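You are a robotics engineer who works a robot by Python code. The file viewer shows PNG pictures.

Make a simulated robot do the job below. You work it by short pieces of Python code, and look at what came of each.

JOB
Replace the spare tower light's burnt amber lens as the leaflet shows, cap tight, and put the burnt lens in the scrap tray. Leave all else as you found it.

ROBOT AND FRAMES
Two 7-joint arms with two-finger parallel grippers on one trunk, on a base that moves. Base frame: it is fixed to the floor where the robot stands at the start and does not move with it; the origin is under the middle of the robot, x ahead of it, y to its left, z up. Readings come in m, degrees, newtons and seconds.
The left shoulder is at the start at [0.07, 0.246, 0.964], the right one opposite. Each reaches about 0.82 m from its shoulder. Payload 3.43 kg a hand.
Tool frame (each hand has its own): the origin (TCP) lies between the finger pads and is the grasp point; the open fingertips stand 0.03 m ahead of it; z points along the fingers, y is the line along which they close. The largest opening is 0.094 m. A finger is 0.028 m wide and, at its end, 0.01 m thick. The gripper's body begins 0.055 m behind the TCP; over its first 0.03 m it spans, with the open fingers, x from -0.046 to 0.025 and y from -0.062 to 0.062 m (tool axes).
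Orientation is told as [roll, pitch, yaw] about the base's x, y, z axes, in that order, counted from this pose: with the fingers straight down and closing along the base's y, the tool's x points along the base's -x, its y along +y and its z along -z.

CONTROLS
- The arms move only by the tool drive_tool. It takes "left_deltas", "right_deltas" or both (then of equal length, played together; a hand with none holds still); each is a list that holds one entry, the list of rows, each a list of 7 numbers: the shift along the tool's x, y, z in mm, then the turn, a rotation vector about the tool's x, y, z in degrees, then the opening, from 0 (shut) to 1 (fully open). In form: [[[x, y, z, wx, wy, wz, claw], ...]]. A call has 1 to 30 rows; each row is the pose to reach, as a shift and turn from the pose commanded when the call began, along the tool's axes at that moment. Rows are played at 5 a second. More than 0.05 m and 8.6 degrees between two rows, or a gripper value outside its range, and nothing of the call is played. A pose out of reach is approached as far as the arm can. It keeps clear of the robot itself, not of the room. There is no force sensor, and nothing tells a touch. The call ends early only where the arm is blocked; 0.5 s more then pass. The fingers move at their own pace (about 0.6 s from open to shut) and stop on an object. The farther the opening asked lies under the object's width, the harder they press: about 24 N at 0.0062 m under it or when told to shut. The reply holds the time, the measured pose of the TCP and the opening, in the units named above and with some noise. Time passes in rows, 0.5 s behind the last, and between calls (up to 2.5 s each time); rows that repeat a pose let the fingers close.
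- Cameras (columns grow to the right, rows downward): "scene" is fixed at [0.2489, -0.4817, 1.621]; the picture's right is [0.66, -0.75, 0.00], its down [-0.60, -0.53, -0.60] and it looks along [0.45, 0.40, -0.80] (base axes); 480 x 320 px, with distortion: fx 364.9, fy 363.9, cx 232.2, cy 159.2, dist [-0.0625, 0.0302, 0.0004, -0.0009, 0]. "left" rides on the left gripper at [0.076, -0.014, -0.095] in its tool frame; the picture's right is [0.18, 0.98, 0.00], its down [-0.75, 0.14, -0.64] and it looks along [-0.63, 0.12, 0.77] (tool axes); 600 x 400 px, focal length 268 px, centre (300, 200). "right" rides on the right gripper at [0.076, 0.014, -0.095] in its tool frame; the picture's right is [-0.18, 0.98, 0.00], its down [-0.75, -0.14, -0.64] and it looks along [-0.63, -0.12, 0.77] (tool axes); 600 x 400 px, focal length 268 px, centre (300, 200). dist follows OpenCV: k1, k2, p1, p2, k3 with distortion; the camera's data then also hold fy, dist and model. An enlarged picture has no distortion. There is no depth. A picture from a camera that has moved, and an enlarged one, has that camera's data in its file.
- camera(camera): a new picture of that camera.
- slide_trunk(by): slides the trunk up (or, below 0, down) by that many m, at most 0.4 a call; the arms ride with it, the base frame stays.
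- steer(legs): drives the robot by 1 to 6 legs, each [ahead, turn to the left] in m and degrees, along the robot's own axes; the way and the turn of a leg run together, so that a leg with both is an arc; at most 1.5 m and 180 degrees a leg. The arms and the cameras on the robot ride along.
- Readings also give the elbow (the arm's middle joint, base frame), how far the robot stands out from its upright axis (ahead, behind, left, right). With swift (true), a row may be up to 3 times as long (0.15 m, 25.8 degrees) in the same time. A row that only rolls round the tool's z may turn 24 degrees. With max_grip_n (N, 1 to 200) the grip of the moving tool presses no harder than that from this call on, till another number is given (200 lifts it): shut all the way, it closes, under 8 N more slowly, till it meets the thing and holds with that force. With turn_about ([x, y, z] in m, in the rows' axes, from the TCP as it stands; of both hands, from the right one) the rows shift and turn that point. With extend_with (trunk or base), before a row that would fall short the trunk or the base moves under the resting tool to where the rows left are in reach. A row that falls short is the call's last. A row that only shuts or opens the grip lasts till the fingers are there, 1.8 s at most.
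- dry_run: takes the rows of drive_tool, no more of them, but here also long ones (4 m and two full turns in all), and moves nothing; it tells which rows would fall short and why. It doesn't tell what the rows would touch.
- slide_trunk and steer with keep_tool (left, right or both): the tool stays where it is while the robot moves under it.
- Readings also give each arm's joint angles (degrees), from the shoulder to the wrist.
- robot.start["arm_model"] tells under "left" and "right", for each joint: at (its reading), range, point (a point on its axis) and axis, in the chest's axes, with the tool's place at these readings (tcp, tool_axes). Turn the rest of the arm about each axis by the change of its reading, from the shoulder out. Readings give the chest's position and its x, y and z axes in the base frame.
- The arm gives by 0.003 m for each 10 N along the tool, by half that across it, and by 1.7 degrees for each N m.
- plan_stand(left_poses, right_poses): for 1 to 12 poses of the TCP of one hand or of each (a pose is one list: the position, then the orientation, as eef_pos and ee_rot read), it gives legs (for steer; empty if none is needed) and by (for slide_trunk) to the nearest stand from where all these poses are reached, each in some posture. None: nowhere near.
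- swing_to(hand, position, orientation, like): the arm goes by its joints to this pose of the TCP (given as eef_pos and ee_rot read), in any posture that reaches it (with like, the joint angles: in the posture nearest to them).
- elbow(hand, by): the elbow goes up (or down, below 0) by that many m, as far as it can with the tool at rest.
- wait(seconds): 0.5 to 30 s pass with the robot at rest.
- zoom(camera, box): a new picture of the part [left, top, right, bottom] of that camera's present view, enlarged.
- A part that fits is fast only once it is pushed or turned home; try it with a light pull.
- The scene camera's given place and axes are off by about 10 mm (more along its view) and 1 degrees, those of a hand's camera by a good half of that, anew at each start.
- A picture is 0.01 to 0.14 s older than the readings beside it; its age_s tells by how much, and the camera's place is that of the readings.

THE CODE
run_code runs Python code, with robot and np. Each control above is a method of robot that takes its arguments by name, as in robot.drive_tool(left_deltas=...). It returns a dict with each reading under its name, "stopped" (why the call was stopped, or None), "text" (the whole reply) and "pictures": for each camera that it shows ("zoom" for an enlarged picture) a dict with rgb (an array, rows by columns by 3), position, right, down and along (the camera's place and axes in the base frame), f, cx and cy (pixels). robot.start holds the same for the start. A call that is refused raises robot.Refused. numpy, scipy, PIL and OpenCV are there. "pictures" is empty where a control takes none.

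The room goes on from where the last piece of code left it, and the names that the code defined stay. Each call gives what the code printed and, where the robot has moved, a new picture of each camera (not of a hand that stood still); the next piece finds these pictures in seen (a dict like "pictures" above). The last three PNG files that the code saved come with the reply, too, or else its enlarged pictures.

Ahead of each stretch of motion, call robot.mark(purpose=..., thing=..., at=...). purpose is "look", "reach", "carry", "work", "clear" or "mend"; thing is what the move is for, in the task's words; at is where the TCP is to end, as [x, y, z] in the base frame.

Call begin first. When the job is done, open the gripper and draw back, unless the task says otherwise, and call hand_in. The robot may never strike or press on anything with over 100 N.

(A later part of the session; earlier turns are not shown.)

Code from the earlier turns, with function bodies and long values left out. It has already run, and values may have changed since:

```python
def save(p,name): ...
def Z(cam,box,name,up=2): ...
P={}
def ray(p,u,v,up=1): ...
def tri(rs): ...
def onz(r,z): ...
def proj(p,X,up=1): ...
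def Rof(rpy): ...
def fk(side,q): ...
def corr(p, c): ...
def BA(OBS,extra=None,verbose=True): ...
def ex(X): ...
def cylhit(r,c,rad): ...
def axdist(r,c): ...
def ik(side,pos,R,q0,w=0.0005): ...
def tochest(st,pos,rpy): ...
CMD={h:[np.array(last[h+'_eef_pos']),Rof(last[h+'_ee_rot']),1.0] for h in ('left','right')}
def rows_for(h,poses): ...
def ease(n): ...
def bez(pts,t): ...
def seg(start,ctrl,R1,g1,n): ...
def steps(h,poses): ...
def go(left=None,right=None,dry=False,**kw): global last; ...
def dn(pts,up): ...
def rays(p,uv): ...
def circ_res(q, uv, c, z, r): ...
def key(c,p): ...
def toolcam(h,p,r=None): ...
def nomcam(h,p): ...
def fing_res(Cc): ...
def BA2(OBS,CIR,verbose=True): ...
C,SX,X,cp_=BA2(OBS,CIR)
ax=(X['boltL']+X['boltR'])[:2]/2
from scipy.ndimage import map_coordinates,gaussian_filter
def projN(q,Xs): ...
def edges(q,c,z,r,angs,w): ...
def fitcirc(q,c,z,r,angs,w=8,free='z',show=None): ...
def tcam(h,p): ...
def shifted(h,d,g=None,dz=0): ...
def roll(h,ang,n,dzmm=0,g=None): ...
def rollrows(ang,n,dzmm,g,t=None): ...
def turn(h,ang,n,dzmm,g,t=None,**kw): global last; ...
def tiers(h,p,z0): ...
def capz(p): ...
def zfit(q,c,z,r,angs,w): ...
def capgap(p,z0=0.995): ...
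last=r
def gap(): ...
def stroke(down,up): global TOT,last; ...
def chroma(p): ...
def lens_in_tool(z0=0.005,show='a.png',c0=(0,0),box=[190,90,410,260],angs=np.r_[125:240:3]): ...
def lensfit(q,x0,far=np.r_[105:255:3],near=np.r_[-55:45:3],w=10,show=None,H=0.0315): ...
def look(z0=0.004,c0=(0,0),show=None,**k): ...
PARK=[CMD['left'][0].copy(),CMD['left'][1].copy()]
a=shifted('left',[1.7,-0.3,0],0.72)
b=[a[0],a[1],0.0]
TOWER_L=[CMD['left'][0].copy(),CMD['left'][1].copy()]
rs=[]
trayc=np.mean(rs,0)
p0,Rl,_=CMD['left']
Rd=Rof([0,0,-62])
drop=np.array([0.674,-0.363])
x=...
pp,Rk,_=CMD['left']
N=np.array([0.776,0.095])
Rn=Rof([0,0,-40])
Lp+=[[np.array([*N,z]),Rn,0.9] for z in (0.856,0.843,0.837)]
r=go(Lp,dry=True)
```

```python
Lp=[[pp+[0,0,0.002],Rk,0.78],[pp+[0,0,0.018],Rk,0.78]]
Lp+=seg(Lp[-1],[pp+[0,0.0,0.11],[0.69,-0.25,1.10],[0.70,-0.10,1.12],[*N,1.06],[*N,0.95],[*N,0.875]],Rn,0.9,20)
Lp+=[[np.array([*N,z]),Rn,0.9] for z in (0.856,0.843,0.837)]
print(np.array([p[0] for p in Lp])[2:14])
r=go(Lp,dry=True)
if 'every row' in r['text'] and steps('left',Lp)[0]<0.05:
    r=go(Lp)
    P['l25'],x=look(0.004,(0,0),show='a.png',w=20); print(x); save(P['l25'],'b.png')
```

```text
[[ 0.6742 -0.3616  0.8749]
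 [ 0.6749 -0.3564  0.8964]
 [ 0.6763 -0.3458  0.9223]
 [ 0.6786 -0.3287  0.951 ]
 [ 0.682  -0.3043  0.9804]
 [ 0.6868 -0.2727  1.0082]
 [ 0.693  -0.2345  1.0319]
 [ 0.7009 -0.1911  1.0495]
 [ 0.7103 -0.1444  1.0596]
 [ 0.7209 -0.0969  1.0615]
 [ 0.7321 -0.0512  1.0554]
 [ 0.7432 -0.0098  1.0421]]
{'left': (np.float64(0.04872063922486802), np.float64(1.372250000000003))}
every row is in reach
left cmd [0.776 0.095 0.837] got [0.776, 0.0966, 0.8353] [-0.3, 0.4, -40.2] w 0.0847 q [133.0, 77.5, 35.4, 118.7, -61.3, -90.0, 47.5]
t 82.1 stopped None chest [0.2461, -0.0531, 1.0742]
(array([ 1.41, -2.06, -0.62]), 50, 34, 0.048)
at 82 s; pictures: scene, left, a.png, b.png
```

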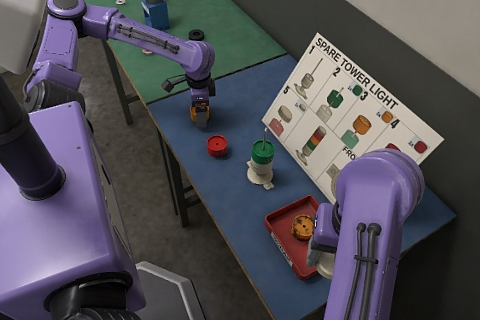

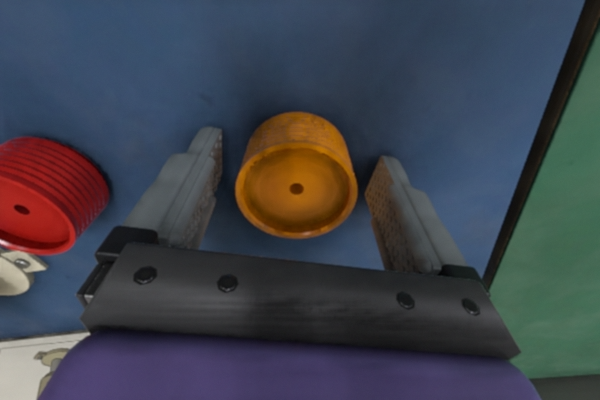

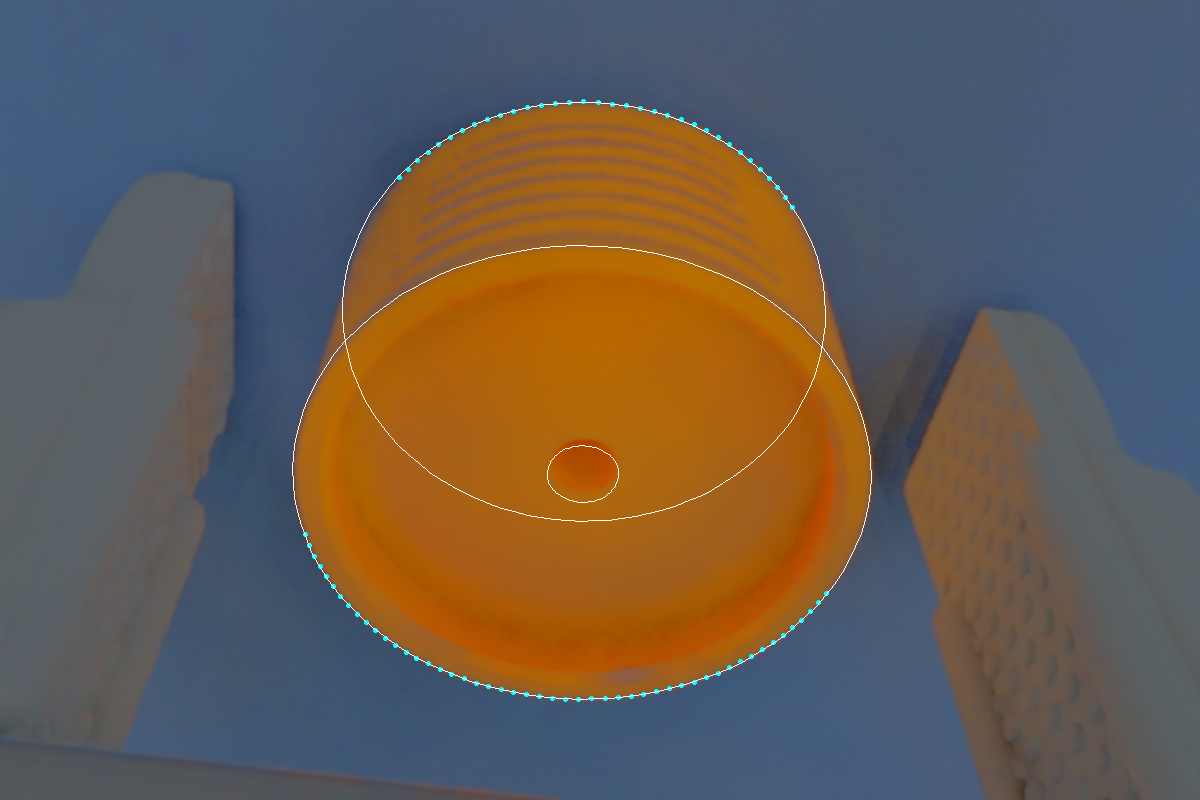

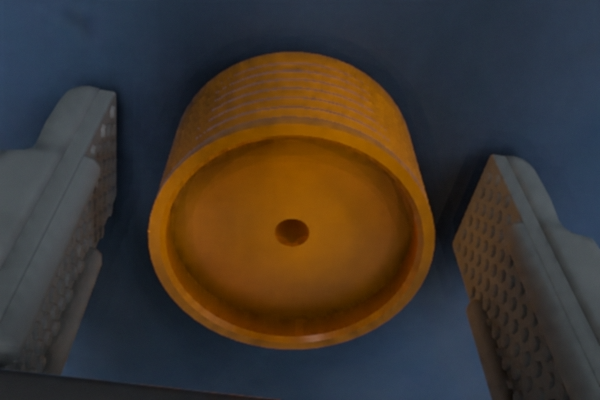

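```python
p,x=look(0.0,(0.001,-0.002)); print(x)
d=[x[0][0],x[0][1],x[0][2]-4.5]
a=shifted('left',d,0.76); b=[a[0],a[1],0.66]; c=[a[0],a[1],0.0]
r=go([a,b,c])
P['l26'],x=look(0.004,(0,0),show='a.png',far=np.r_[120:240:3]); print('held',x)
P['s8']=Z('scene',[240,112,290,172],'b.png',3)
```

```text
(array([ 1.41, -2.07, -0.62]), 50, 34, 0.043)
left cmd [0.7736 0.0943 0.8421] got [0.7739, 0.0946, 0.8405] [-0.5, 0.3, -40.2] w 0.055 q [134.1, 78.1, 35.5, 119.3, -60.6, -91.2, 48.2]
t 83.5 stopped None chest [0.2461, -0.053, 1.0742]
held (array([0.2 , 0.03, 5.11]), 40, 34, 0.049)
at 83 s; pictures: scene, left, a.png, b.png
```

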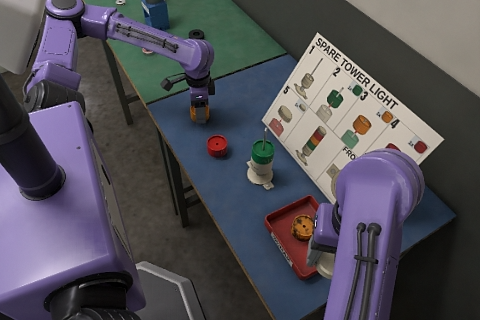

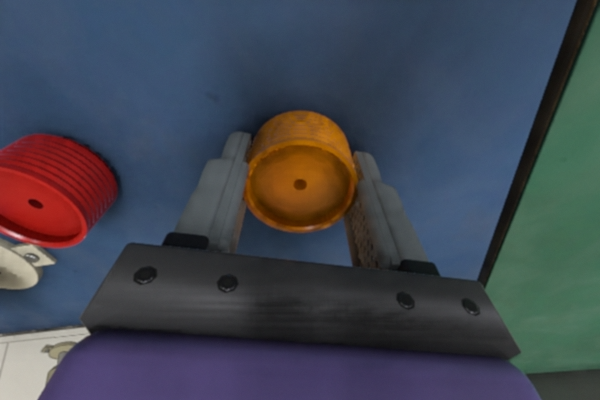

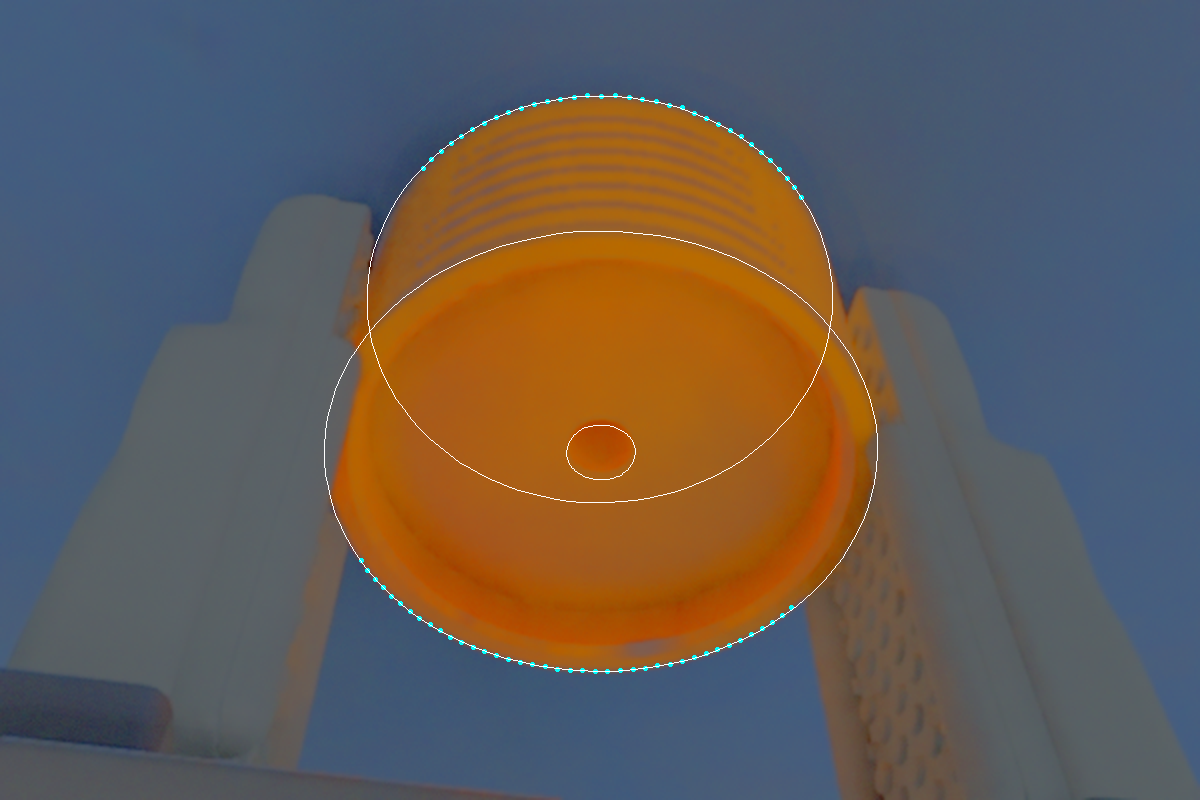

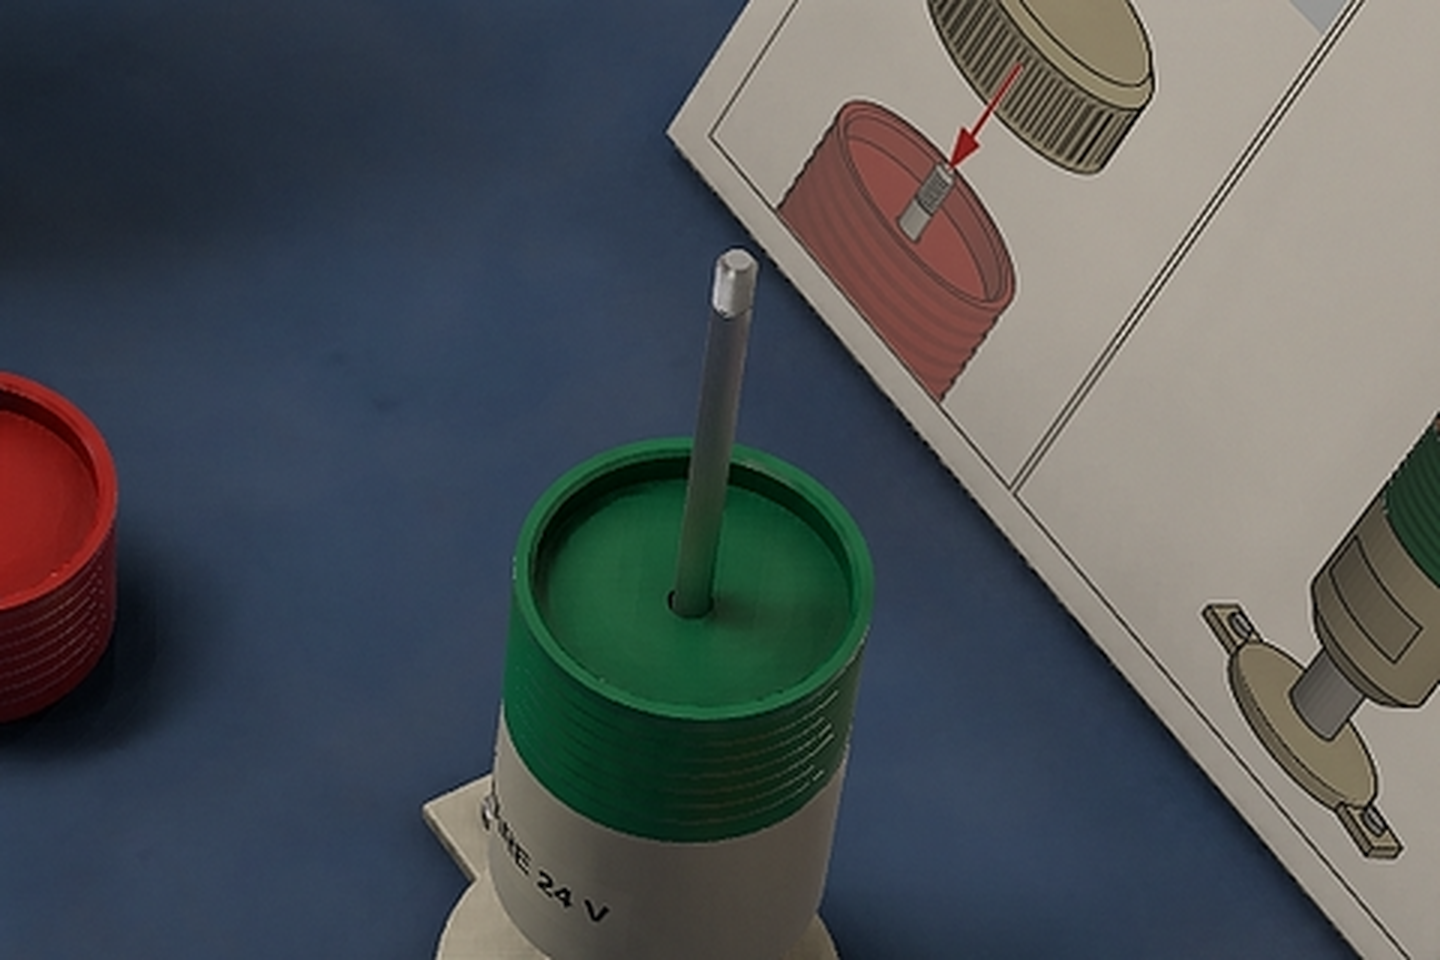

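```python
pp,Rk,_=CMD['left']; T=np.array([0.7355,-0.1755])
robot.mark(purpose='carry',thing='new amber lens onto the rod',at=[0.7336,-0.1768,0.949])
Lp=[[pp+[0,0,0.01],Rk,0.]]
Lp+=seg(Lp[-1],[pp+[0,0,0.14],[0.762,0.02,1.09],[*T,1.10],[*T,1.045]],TOWER_L[1],0.,13)
Lp+=[[np.array([*T,1.039]),TOWER_L[1],0.]]
print(np.array([p[0] for p in Lp]))
r=go(Lp,dry=True)
if 'every row' in r['text'] and steps('left',Lp)[0]<0.05:
    r=go(Lp)
    P['l27'],x=look(0.005,(0,0),far=np.r_[120:240:3],near=np.r_[-60:55:3]); print(x)
    P['l28']=Z('left',[245,15,355,135],'a.png')
    P['s9']=Z('scene',[240,105,295,172],'b.png',3)
```

```text
[[ 0.7736  0.0943  0.8521]
 [ 0.7734  0.0933  0.8762]
 [ 0.7728  0.0889  0.9067]
 [ 0.7712  0.0787  0.9411]
 [ 0.7686  0.0609  0.9762]
 [ 0.7648  0.0348  1.0089]
 [ 0.76    0.0011  1.0366]
 [ 0.7546 -0.0377  1.0572]
 [ 0.749  -0.0776  1.0696]
 [ 0.7439 -0.1142  1.074 ]
 [ 0.7399 -0.1436  1.0715]
 [ 0.7372 -0.1632  1.0642]
 [ 0.7358 -0.1731  1.0544]
 [ 0.7355 -0.1755  1.045 ]
 [ 0.7355 -0.1755  1.039 ]]
{'left': (np.float64(0.0442091039211599), np.float64(1.4406008192990438))}
every row is in reach
left cmd [ 0.7355 -0.1755  1.039 ] got [0.734, -0.176, 1.0389] [-0.2, 0.1, -55.0] w 0.055 q [133.7, 25.0, 60.1, 91.8, -20.4, -99.4, 53.5]
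t 86.9 stopped None chest [0.2451, -0.0526, 1.0747]
(array([-0.  ,  0.11,  5.84]), 40, 39, 0.053)
at 87 s; pictures: scene, left, a.png, b.png
```

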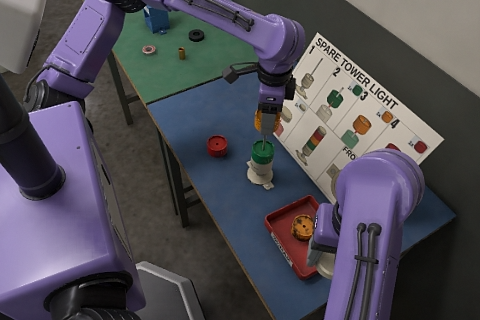

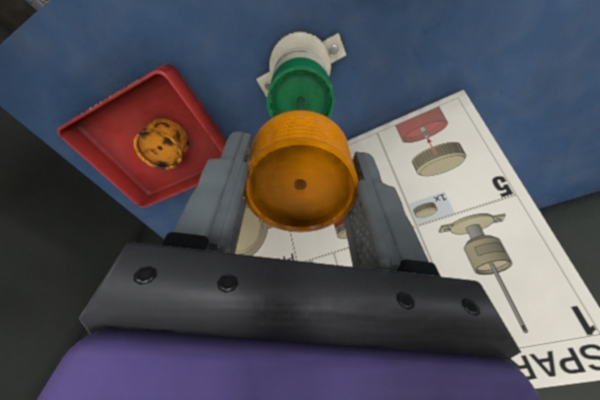

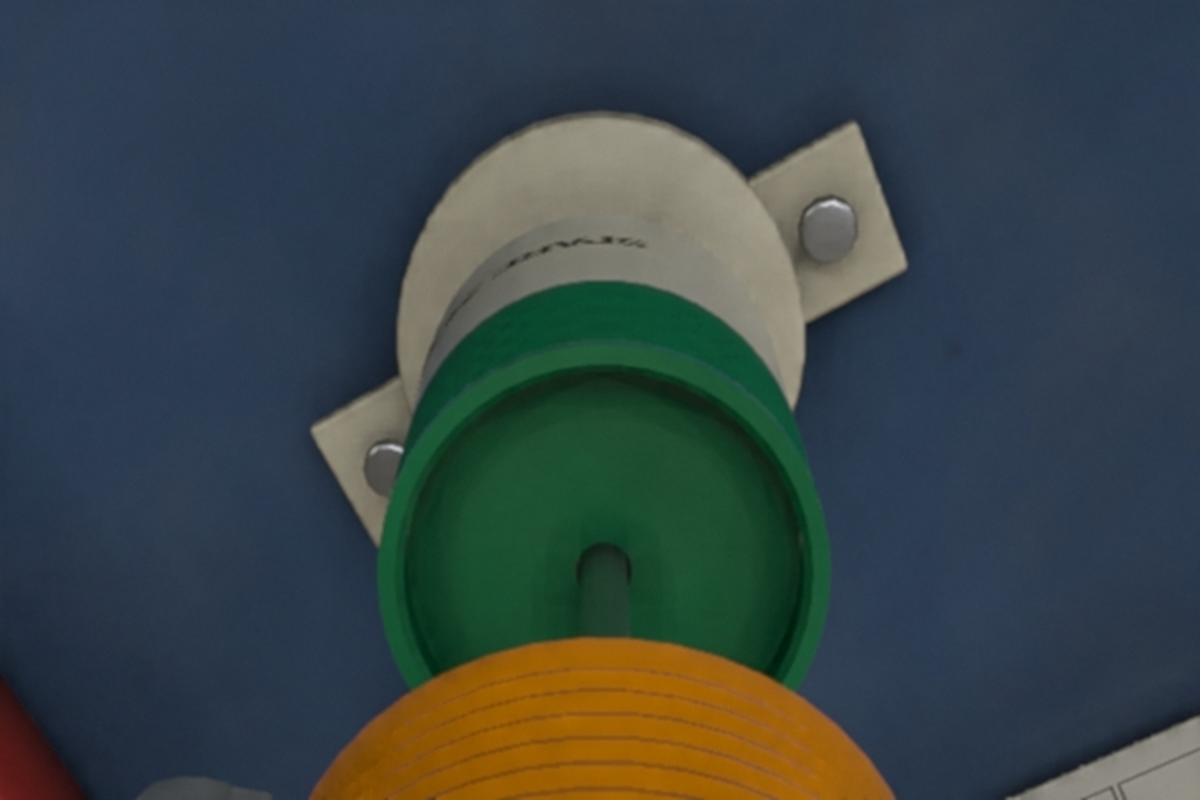

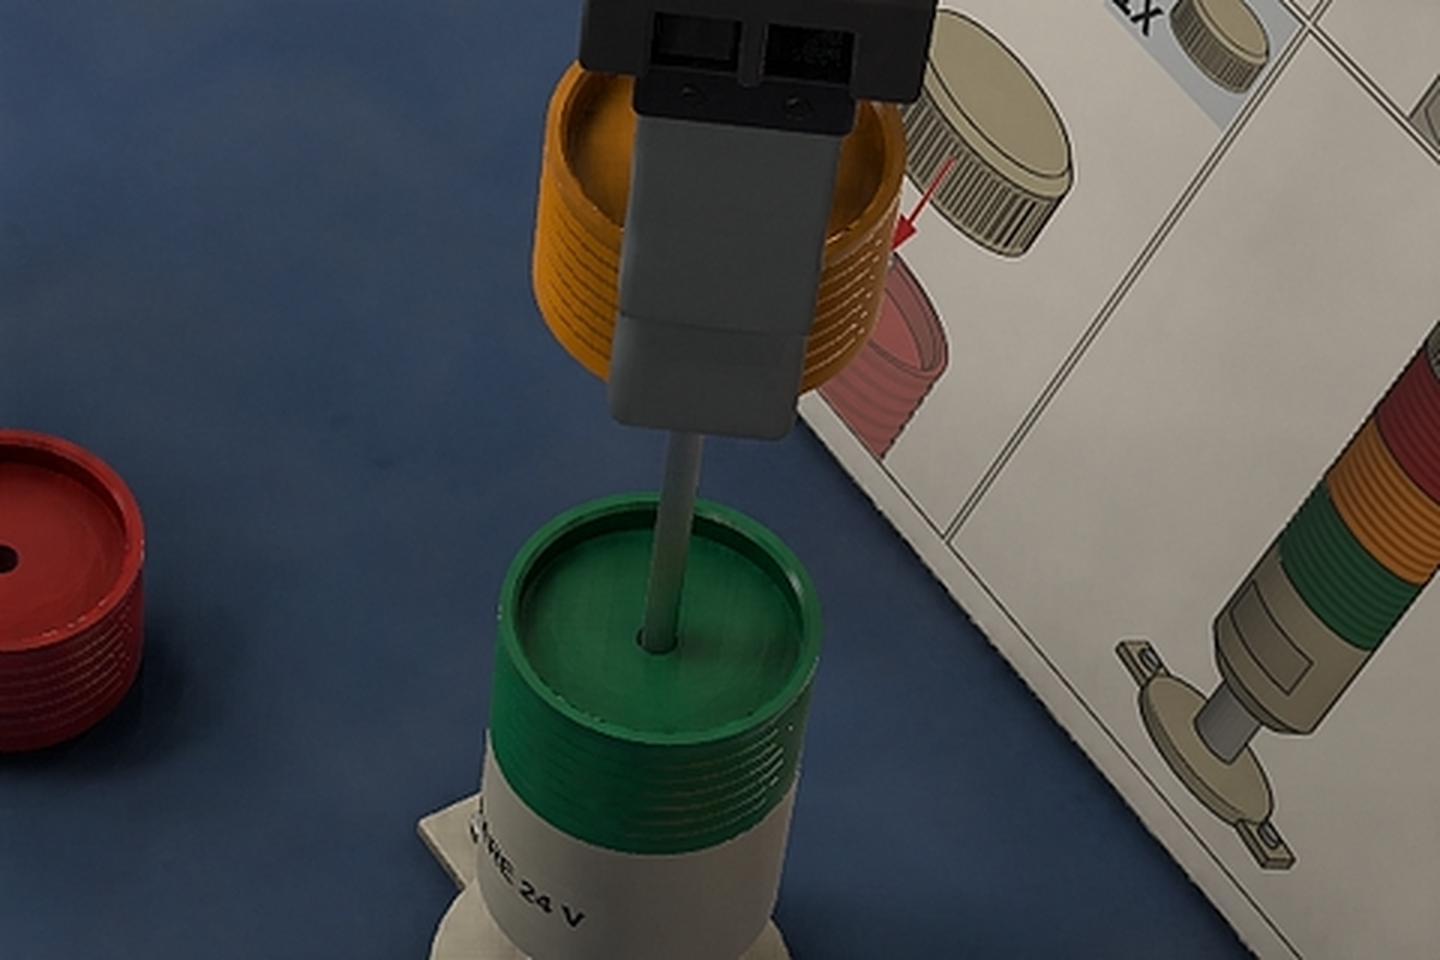

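```python
q=chroma(tcam('left',P['l28']))
g=lensfit(q,[0,0,0.127],far=np.r_[75:105:2,245:275:2],near=np.r_[-60:50:3],w=10,show='a.png'); print('green in tool',g)
q0=tcam('left',P['l28'])
zg=g[0][2]/1000
print('rod foot',onz(ray(q0,604,572,2),zg+0.0062)*1000)
up=Rof(last['left_ee_rot']).T@np.array([0,0,1.]); print('up in tool',up)
print('tip in tool',g[0]+up*74.1)
# scene camera: sideways offset of the silhouettes from the rod
def sil(q,z,c,r=0.028,w=10):
    im=gaussian_filter(np.asarray(q['rgb'],float),(.7,.7,0)); v=c-q['position'][:2]; n=np.array([-v[1],v[0]])/np.linalg.norm(v); out=[]
    for sgn in(1,-1):
        s=np.arange(-w,w+.01,.2)*1e-4*2; pts=projN(q,np.c_[c[None]+(sgn*r+s)[:,None]*n[None],np.full(len(s),z)])
        pr=np.stack([map_coordinates(im[...,k],[pts[:,1],pts[:,0]],order=3,prefilter=False) for k in range(3)],1)
        gg=np.linalg.norm(np.gradient(pr,axis=0),axis=1); out.append(sgn*r+s[gg.argmax()])
    return round((out[0]+out[1])/2*1000,2),round((out[0]-out[1])*1000,2),n
qs=chroma(corr(P['s9'],C['scene']))
for z in (0.89,0.90,0.905,1.008,1.015,1.022,1.028): print(z,sil(qs,z,ax))
qs=corr(P['s8'],C['scene'])
for z in (0.93,0.95,0.96,0.97,0.98): print('rod',z,sil(qs,z,ax,0.003,w=8))
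print('tool x',Rof(last['left_ee_rot'])[:,0])
```

```text
green in tool (array([ -0.63,   1.02, 125.67]), 30, 37, 0.053)
rod foot [ -0.4395   1.0929 131.87  ]
up in tool [ 0.0017 -0.0035 -1.    ]
tip in tool [-0.5007  0.7613 51.5706]
0.89 (np.float64(0.04), np.float64(55.84), array([-0.5545,  0.8322]))
0.9 (np.float64(0.74), np.float64(54.84), array([-0.5545,  0.8322]))
0.905 (np.float64(0.1), np.float64(55.56), array([-0.5545,  0.8322]))
1.008 (np.float64(-0.22), np.float64(55.88), array([-0.5545,  0.8322]))
1.015 (np.float64(-0.56), np.float64(56.56), array([-0.5545,  0.8322]))
1.022 (np.float64(0.04), np.float64(55.36), array([-0.5545,  0.8322]))
1.028 (np.float64(-0.38), np.float64(56.12), array([-0.5545,  0.8322]))
rod 0.93 (np.float64(-0.02), np.float64(6.04), array([-0.5545,  0.8322]))
rod 0.95 (np.float64(-0.44), np.float64(5.84), array([-0.5545,  0.8322]))
rod 0.96 (np.float64(-0.44), np.float64(5.68), array([-0.5545,  0.8322]))
rod 0.97 (np.float64(-0.54), np.float64(5.64), array([-0.5545,  0.8322]))
rod 0.98 (np.float64(-0.3), np.float64(5.96), array([-0.5545,  0.8322]))
tool x [-0.5736  0.8192  0.0017]
at 87 s; pictures: a.png
```

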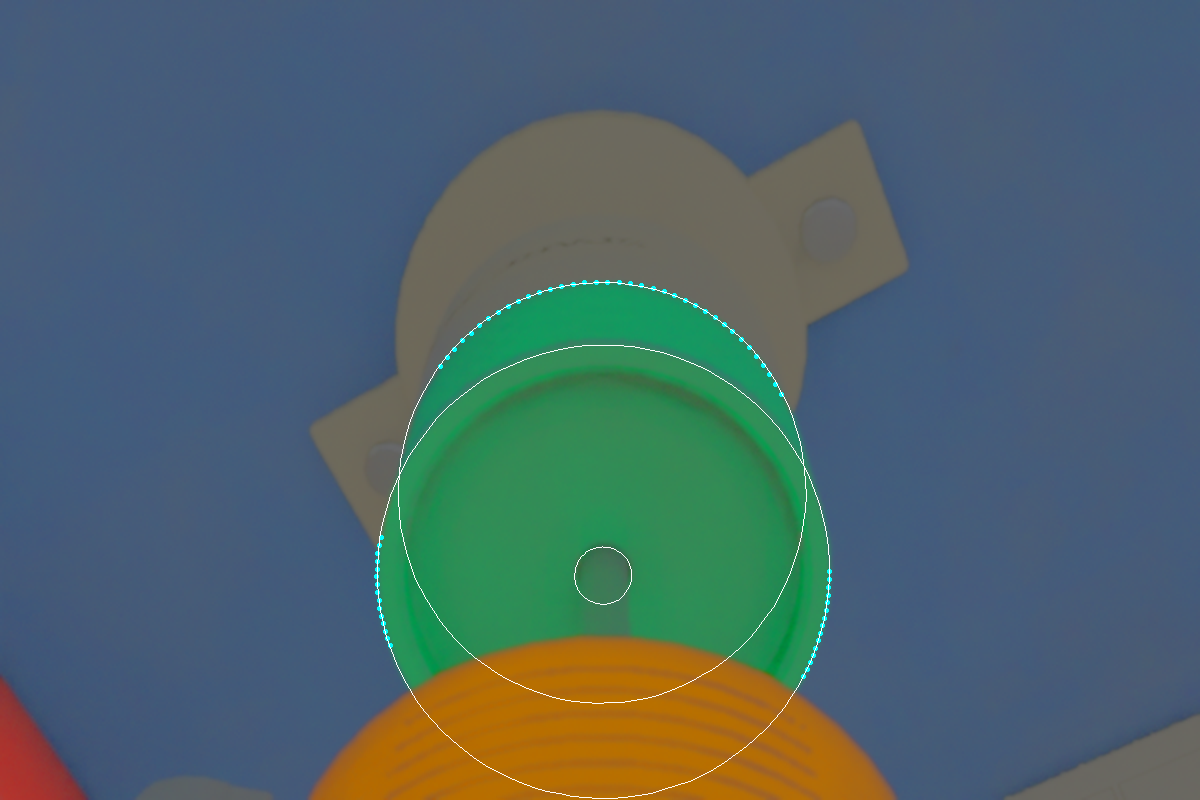

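```python
robot.mark(purpose='work',thing='new amber lens (thread it on the rod)',at=[0.7336,-0.1768,0.949])
Lp=[shifted('left',[-0.3,0.65,z]) for z in (2,5,8,11,15)]
r=go(Lp)
P['l29'],x=look(0.005,(0,0),far=np.r_[120:240:3],near=np.r_[-45:45:3]); print('held',x)
P['l30']=Z('left',[245,15,355,135],'a.png')
g=lensfit(chroma(tcam('left',P['l30'])),[0,0,0.111],far=np.r_[70:90:2,258:280:2],near=np.r_[-60:50:3],w=10); print('green in tool',g)
```

```text
left cmd [ 0.7362 -0.1754  1.024 ] got [0.733, -0.176, 1.0244] [-0.2, 0.1, -55.0] w 0.055 q [132.7, 25.2, 59.5, 92.7, -22.3, -97.2, 52.9]
t 88.4 stopped None chest [0.245, -0.0526, 1.0747]
held (array([0.06, 0.03, 5.73]), 40, 30, 0.05)
green in tool (array([ -0.01,   0.03, 111.22]), 21, 37, 0.055)
at 88 s; pictures: scene, left, a.png
```

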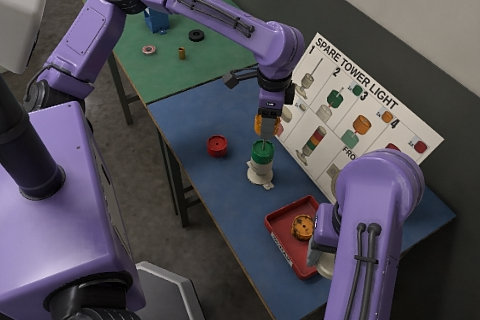

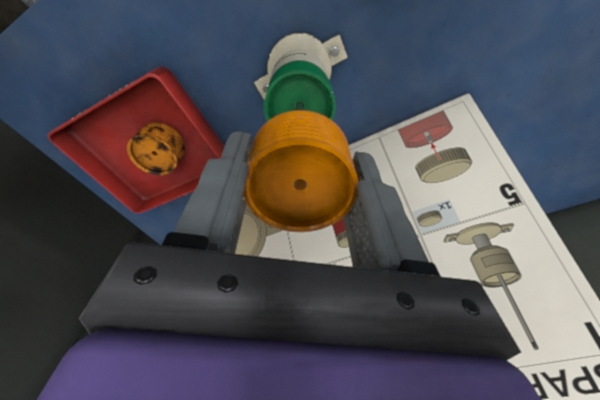

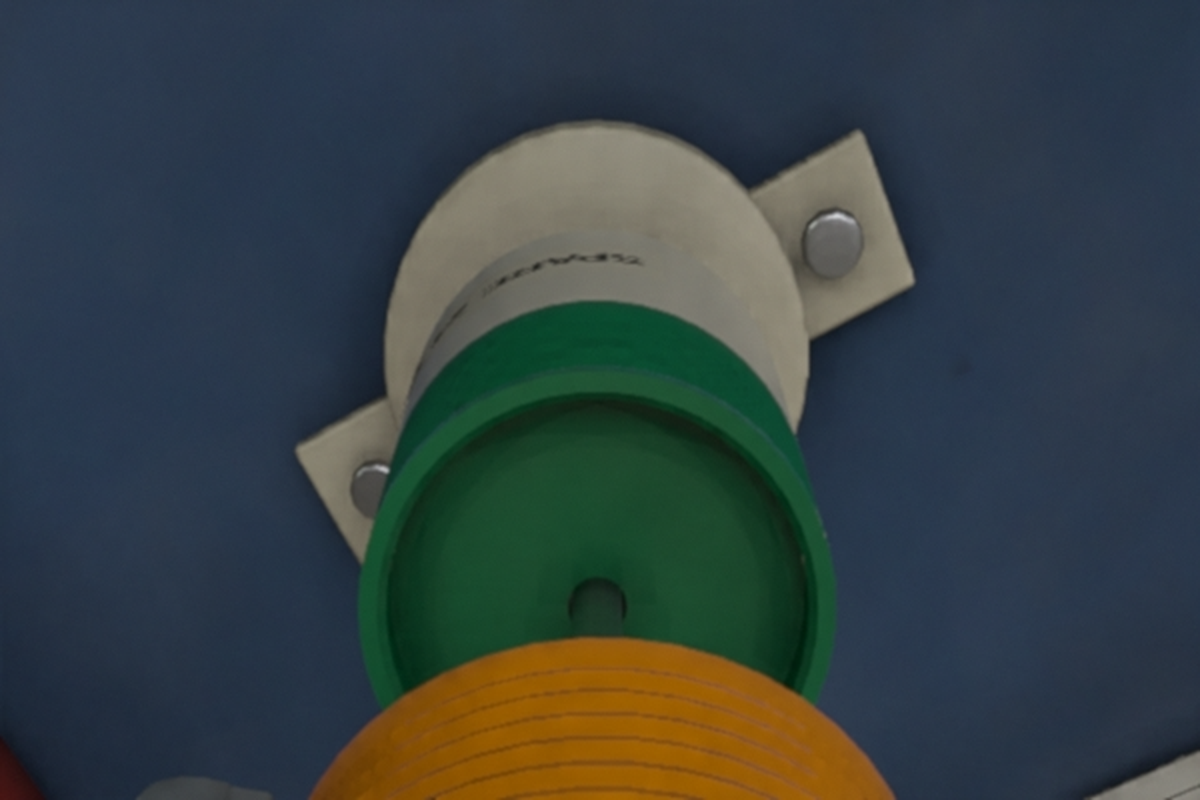

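```python
Lp=[shifted('left',[0,0,z]) for z in (8,20,34,48,59,66,70,73.5,76)]
r=go(Lp)
P['l31'],x=look(0.005,(0,0),far=np.r_[120:160:3,195:240:3],near=np.r_[-45:45:3]); print('held',x)
q=chroma(tcam('left',P['l31']))
print('green bottom',zfit(q,x[0][:2]/1000,x[0][2]/1000+0.0635,0.028,np.r_[-65:50:3],6)*1000-x[0][2])
q=chroma(tcam('left',P['l23'])); print('  as found',zfit(q,np.array([0.00067,0.00004]),0.00627+0.0635,0.028,np.r_[-65:50:3],6)*1000-6.27)
save(P['l31'],'a.png')
P['s10']=Z('scene',[240,112,290,172],'b.png',3)
```

```text
left cmd [ 0.7362 -0.1754  0.948 ] got [0.7333, -0.1756, 0.9518] [-0.4, -0.2, -55.0] w 0.055 q [126.2, 26.3, 57.7, 97.6, -33.0, -87.5, 52.4]
t 90.4 stopped None chest [0.2453, -0.0525, 1.0737]
held (array([0.13, 0.1 , 5.65]), 29, 30, 0.004)
green bottom 60.15068709182845
  as found 59.63460124636171
at 90 s; pictures: scene, left, a.png, b.png
```

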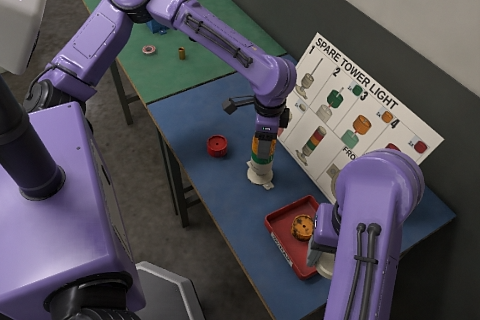

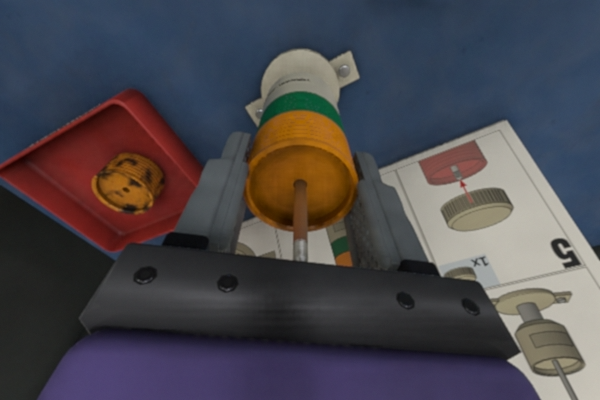

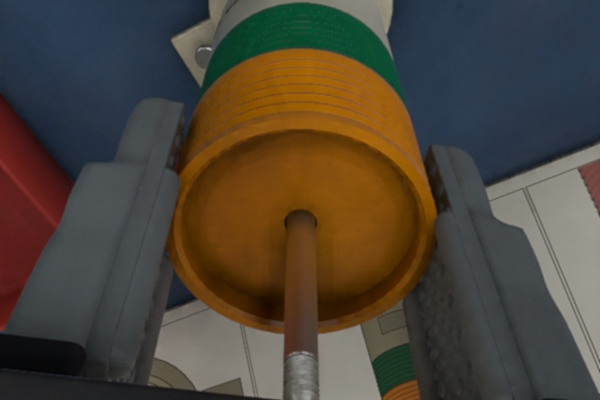

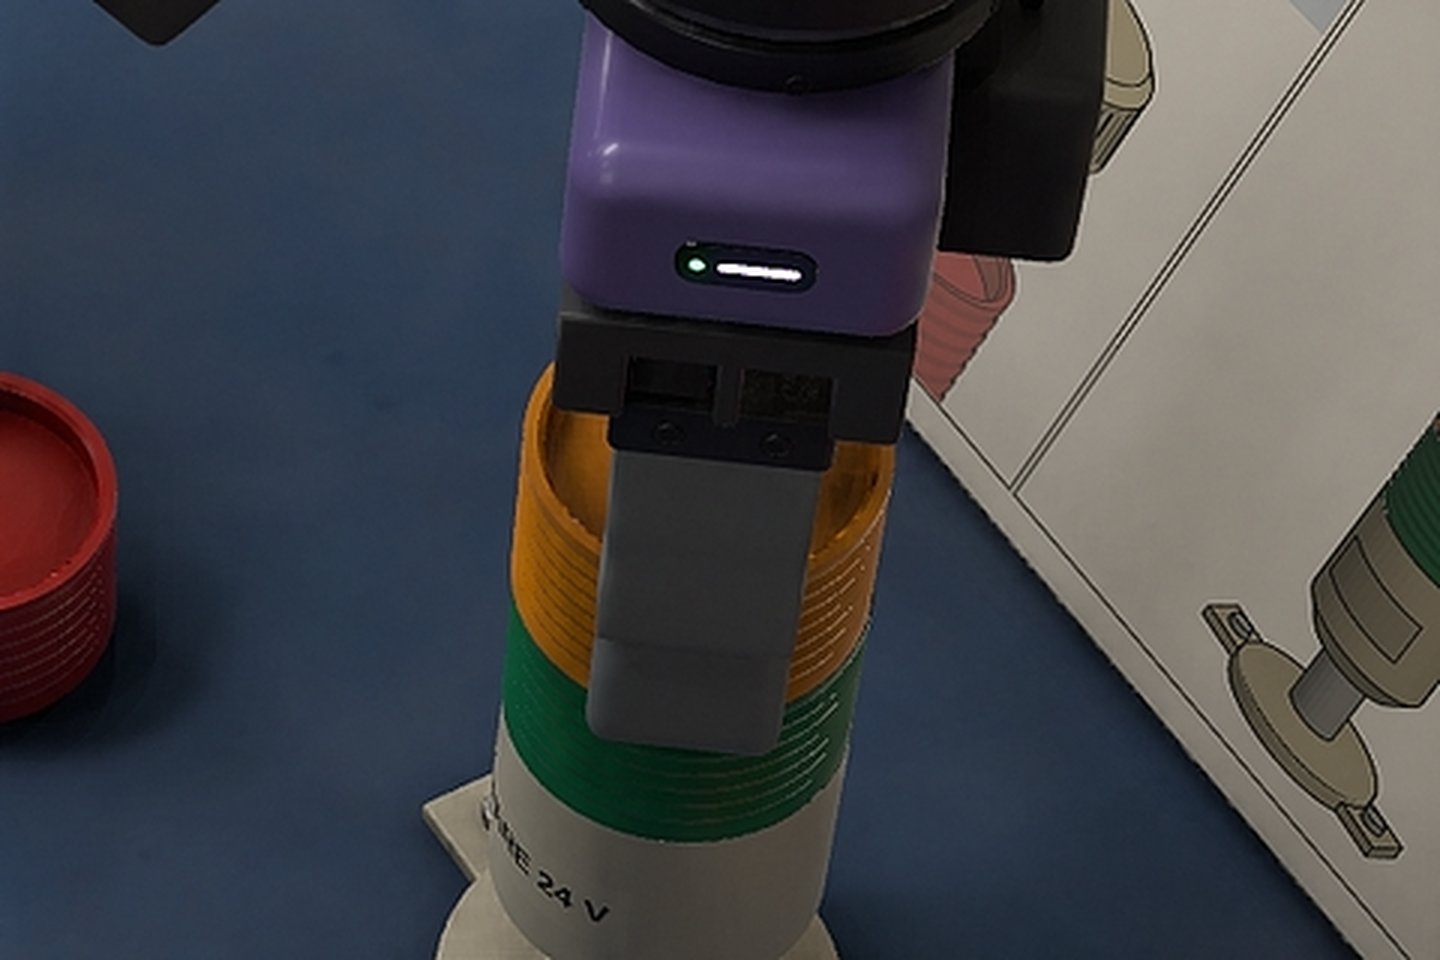

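```python
AMB_CMD=CMD['left'][0].copy()
pp,Rk,_=CMD['left']; K=np.array([0.717,-0.0345])
robot.mark(purpose='reach',thing='red lens',at=[0.715,-0.034,0.839])
Lp=[[pp+[0,0,0.002],Rk,0.8]]+[[pp+[0,0,d],Rk,0.85] for d in (0.015,0.04,0.068)]
Lp+=seg(Lp[-1],[pp+[0,0,0.125],[0.722,-0.06,1.10],[*K,0.98],[*K,0.868]],PARK[1],0.85,12)
Lp+=[[np.array([*K,z]),PARK[1],0.85] for z in (0.853,0.844,0.840)]
print(np.array([p[0] for p in Lp]))
r=go(Lp,dry=True)
if 'every row' in r['text'] and steps('left',Lp)[0]<0.05:
    r=go(Lp)
    P['l32'],x=look(0.004,(0,0),show='a.png',w=20); print(x)
    P['s11']=Z('scene',[240,112,290,172],'b.png',3)
```

```text
[[ 0.7362 -0.1754  0.95  ]
 [ 0.7362 -0.1754  0.963 ]
 [ 0.7362 -0.1754  0.988 ]
 [ 0.7362 -0.1754  1.016 ]
 [ 0.736  -0.1736  1.0272]
 [ 0.7351 -0.1667  1.0401]
 [ 0.7334 -0.1532  1.0514]
 [ 0.7309 -0.1339  1.0577]
 [ 0.728  -0.1111  1.0557]
 [ 0.7249 -0.0881  1.0435]
 [ 0.7221 -0.0679  1.0212]
 [ 0.7199 -0.0526  0.9909]
 [ 0.7183 -0.0425  0.9562]
 [ 0.7175 -0.0371  0.9216]
 [ 0.7171 -0.0349  0.8911]
 [ 0.717  -0.0345  0.868 ]
 [ 0.717  -0.0345  0.853 ]
 [ 0.717  -0.0345  0.844 ]
 [ 0.717  -0.0345  0.84  ]]
{'left': (np.float64(0.03613270351762069), np.float64(0.5179398148148195))}
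every row is in reach
left cmd [ 0.717  -0.0345  0.84  ] got [0.7143, -0.0336, 0.8394] [-0.1, 0.0, -50.4] w 0.08 q [123.4, 52.8, 45.8, 122.8, -59.4, -77.9, 56.4]
t 94.6 stopped None chest [0.2467, -0.0525, 1.0737]
(array([0.61, 0.45, 5.22]), 50, 34, 0.026)
at 95 s; pictures: scene, left, a.png, b.png
```

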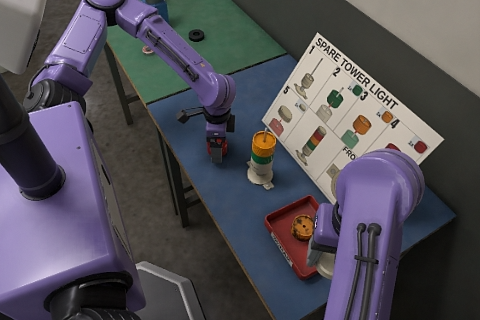

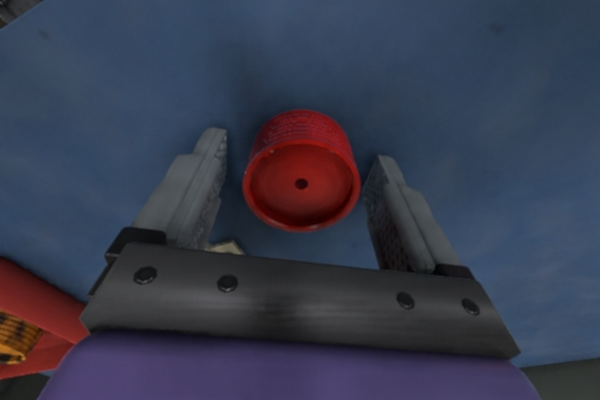

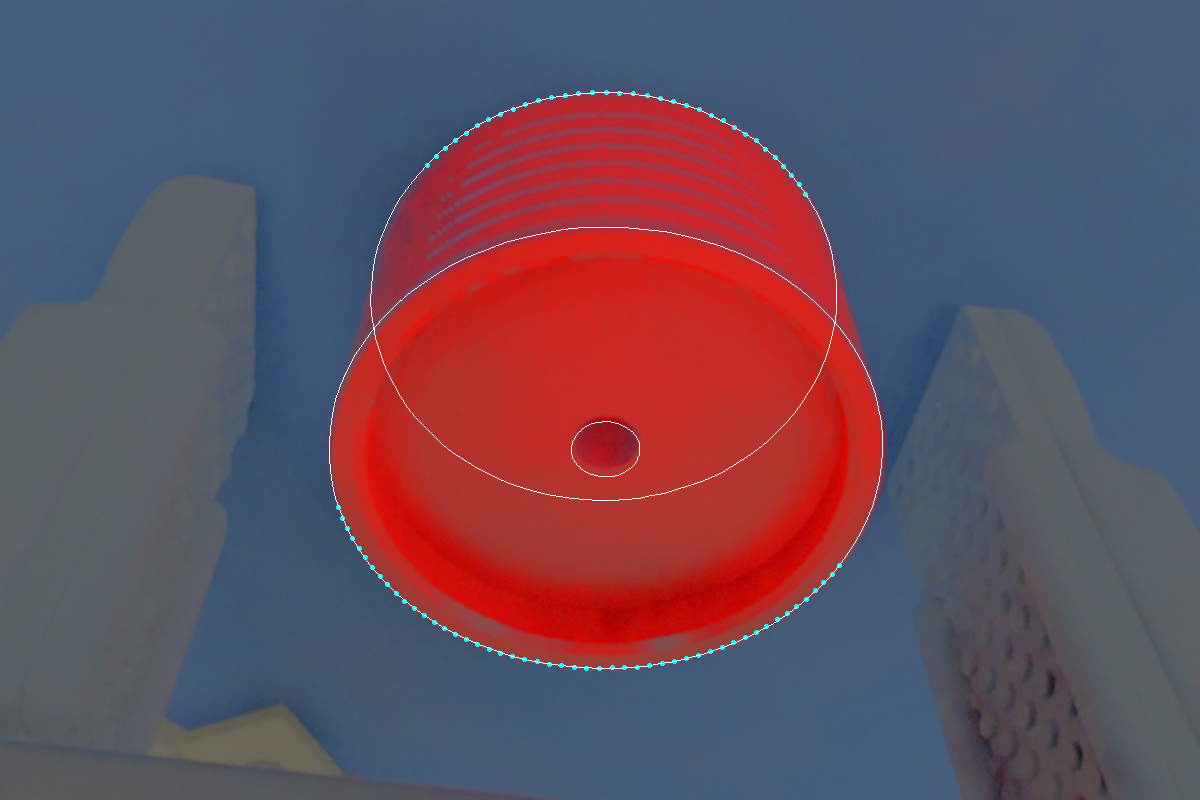

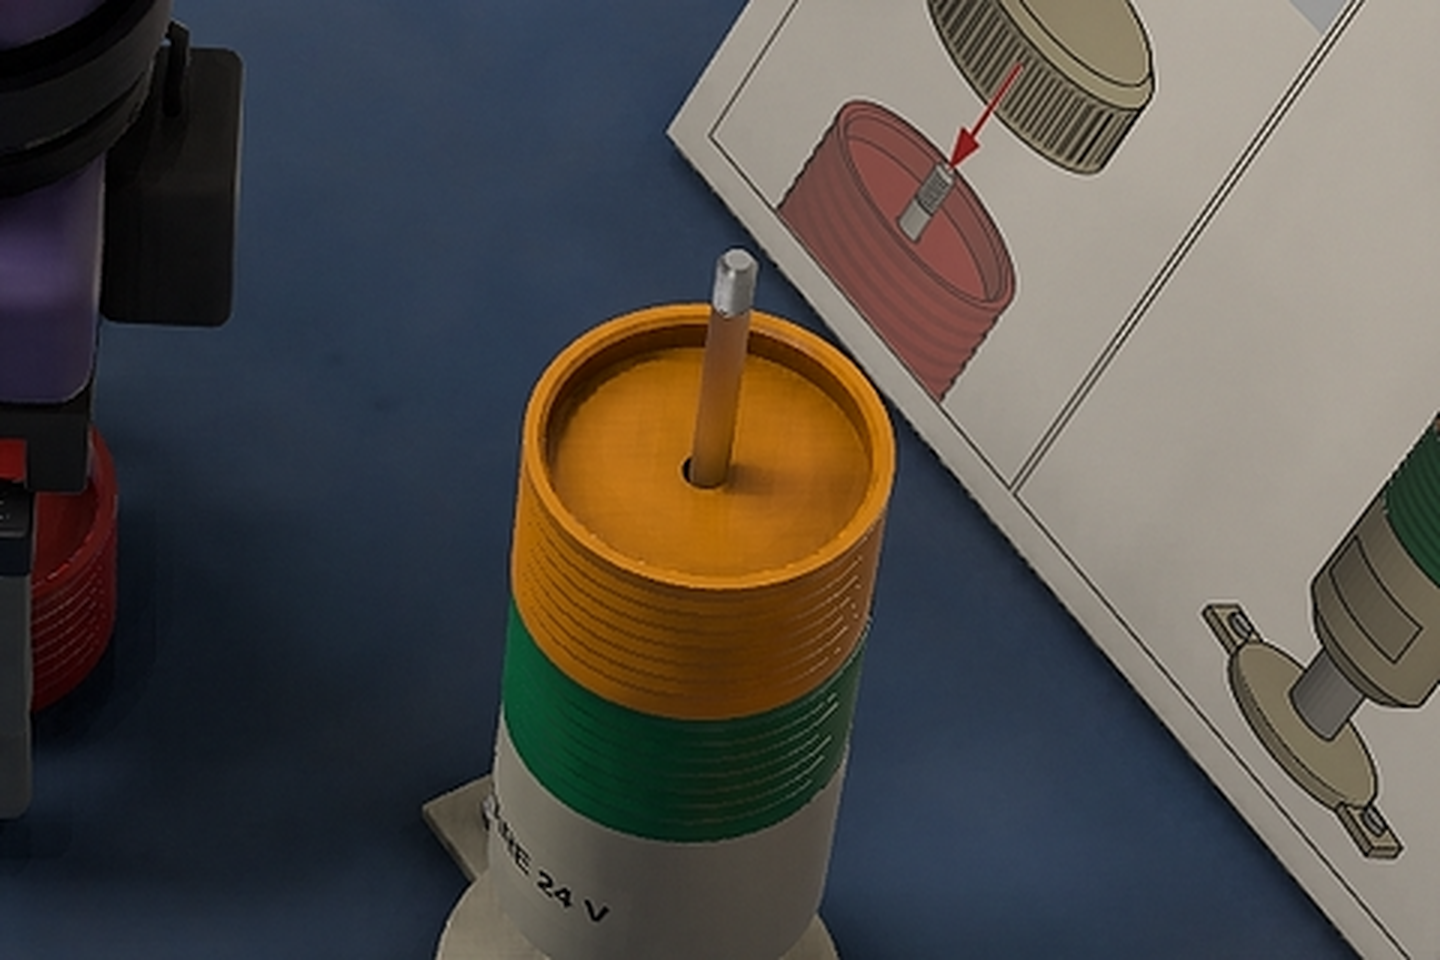

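```python
r=go([shifted('left',[0.5,0.4,0],0.0)])
assert 0.053<r['left_gripper_width']<0.057
pp,Rk,_=CMD['left']; T=np.array([0.7362,-0.1754])
robot.mark(purpose='carry',thing='red lens onto the rod',at=[0.7336,-0.1768,0.982])
Lp=[[pp+[0,0,0.01],Rk,0.]]
Lp+=seg(Lp[-1],[pp+[0,0,0.15],[0.72,-0.05,1.10],[*T,1.095],[*T,1.045]],TOWER_L[1],0.,12)
Lp+=[[np.array([*T,1.039]),TOWER_L[1],0.]]
print(np.array([p[0] for p in Lp]))
r=go(Lp,dry=True)
if 'every row' in r['text'] and steps('left',Lp)[0]<0.05:
    r=go(Lp)
    P['l33'],x=look(0.005,(0,0),far=np.r_[120:240:3],near=np.r_[-45:45:3]); print('held',x)
    P['l34']=Z('left',[245,15,355,135],'a.png')
    P['s12']=Z('scene',[240,105,295,172],'b.png',3)
    q=chroma(tcam('left',P['l34']))
    print('amber',lensfit(q,[0,0,0.094],far=np.r_[60:72:1,276:290:1],near=np.r_[-60:50:3],w=10,show='c.png'))
    for z in (0.094+0.0315,0.094+0.0635): print(z,fitcirc(q,[0,0],z,0.028,np.r_[-65:50:3],w=8,free=''))
    qs=chroma(corr(P['s12'],C['scene']))
    for z in (0.92,0.93,0.94,1.008,1.015,1.022,1.028): print(z,sil(qs,z,ax)[:2])
```

```text
left cmd [ 0.717  -0.0339  0.84  ] got [0.7143, -0.0334, 0.839] [0.0, 0.0, -50.1] w 0.0554 q [123.5, 52.8, 45.7, 122.8, -59.5, -77.8, 56.7]
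t 95.6 stopped None chest [0.2466, -0.0524, 1.0737]
[[ 0.717  -0.0339  0.85  ]
 [ 0.717  -0.0342  0.8783]
 [ 0.7173 -0.0358  0.9142]
 [ 0.718  -0.0404  0.9537]
 [ 0.7193 -0.0495  0.9925]
 [ 0.7214 -0.0642  1.0264]
 [ 0.7241 -0.0841  1.0522]
 [ 0.7273 -0.1075  1.0682]
 [ 0.7304 -0.1312  1.0745]
 [ 0.7331 -0.1517  1.0724]
 [ 0.735  -0.1661  1.0647]
 [ 0.736  -0.1735  1.0545]
 [ 0.7362 -0.1754  1.045 ]
 [ 0.7362 -0.1754  1.039 ]]
{'left': (np.float64(0.03981397170719086), np.float64(0.5179398148148182))}
every row is in reach
left cmd [ 0.7362 -0.1754  1.039 ] got [0.7338, -0.1742, 1.0388] [-0.1, 0.2, -55.0] w 0.0554 q [133.7, 24.9, 60.3, 91.3, -20.0, -100.2, 53.8]
t 98.9 stopped None chest [0.2466, -0.0524, 1.0728]
held (array([-0.52,  0.19,  5.69]), 40, 30, 0.054)
amber (array([ 0.22, -0.35, 92.87]), 26, 37, 0.003)
0.1255 (array([-0.    , -0.0003,  0.1255,  0.028 ]), 39, 0.003)
0.1575 (array([-0.0012,  0.    ,  0.1575,  0.028 ]), 39, 0.057)
0.92 (np.float64(0.58), np.float64(56.44))
0.93 (np.float64(0.48), np.float64(56.48))
0.94 (np.float64(0.36), np.float64(56.64))
1.008 (np.float64(-0.26), np.float64(55.72))
1.015 (np.float64(-0.7), np.float64(56.36))
1.022 (np.float64(0.18), np.float64(54.68))
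1.028 (np.float64(-0.54), np.float64(55.72))
at 99 s; pictures: scene, left, a.png, b.png, c.png
```

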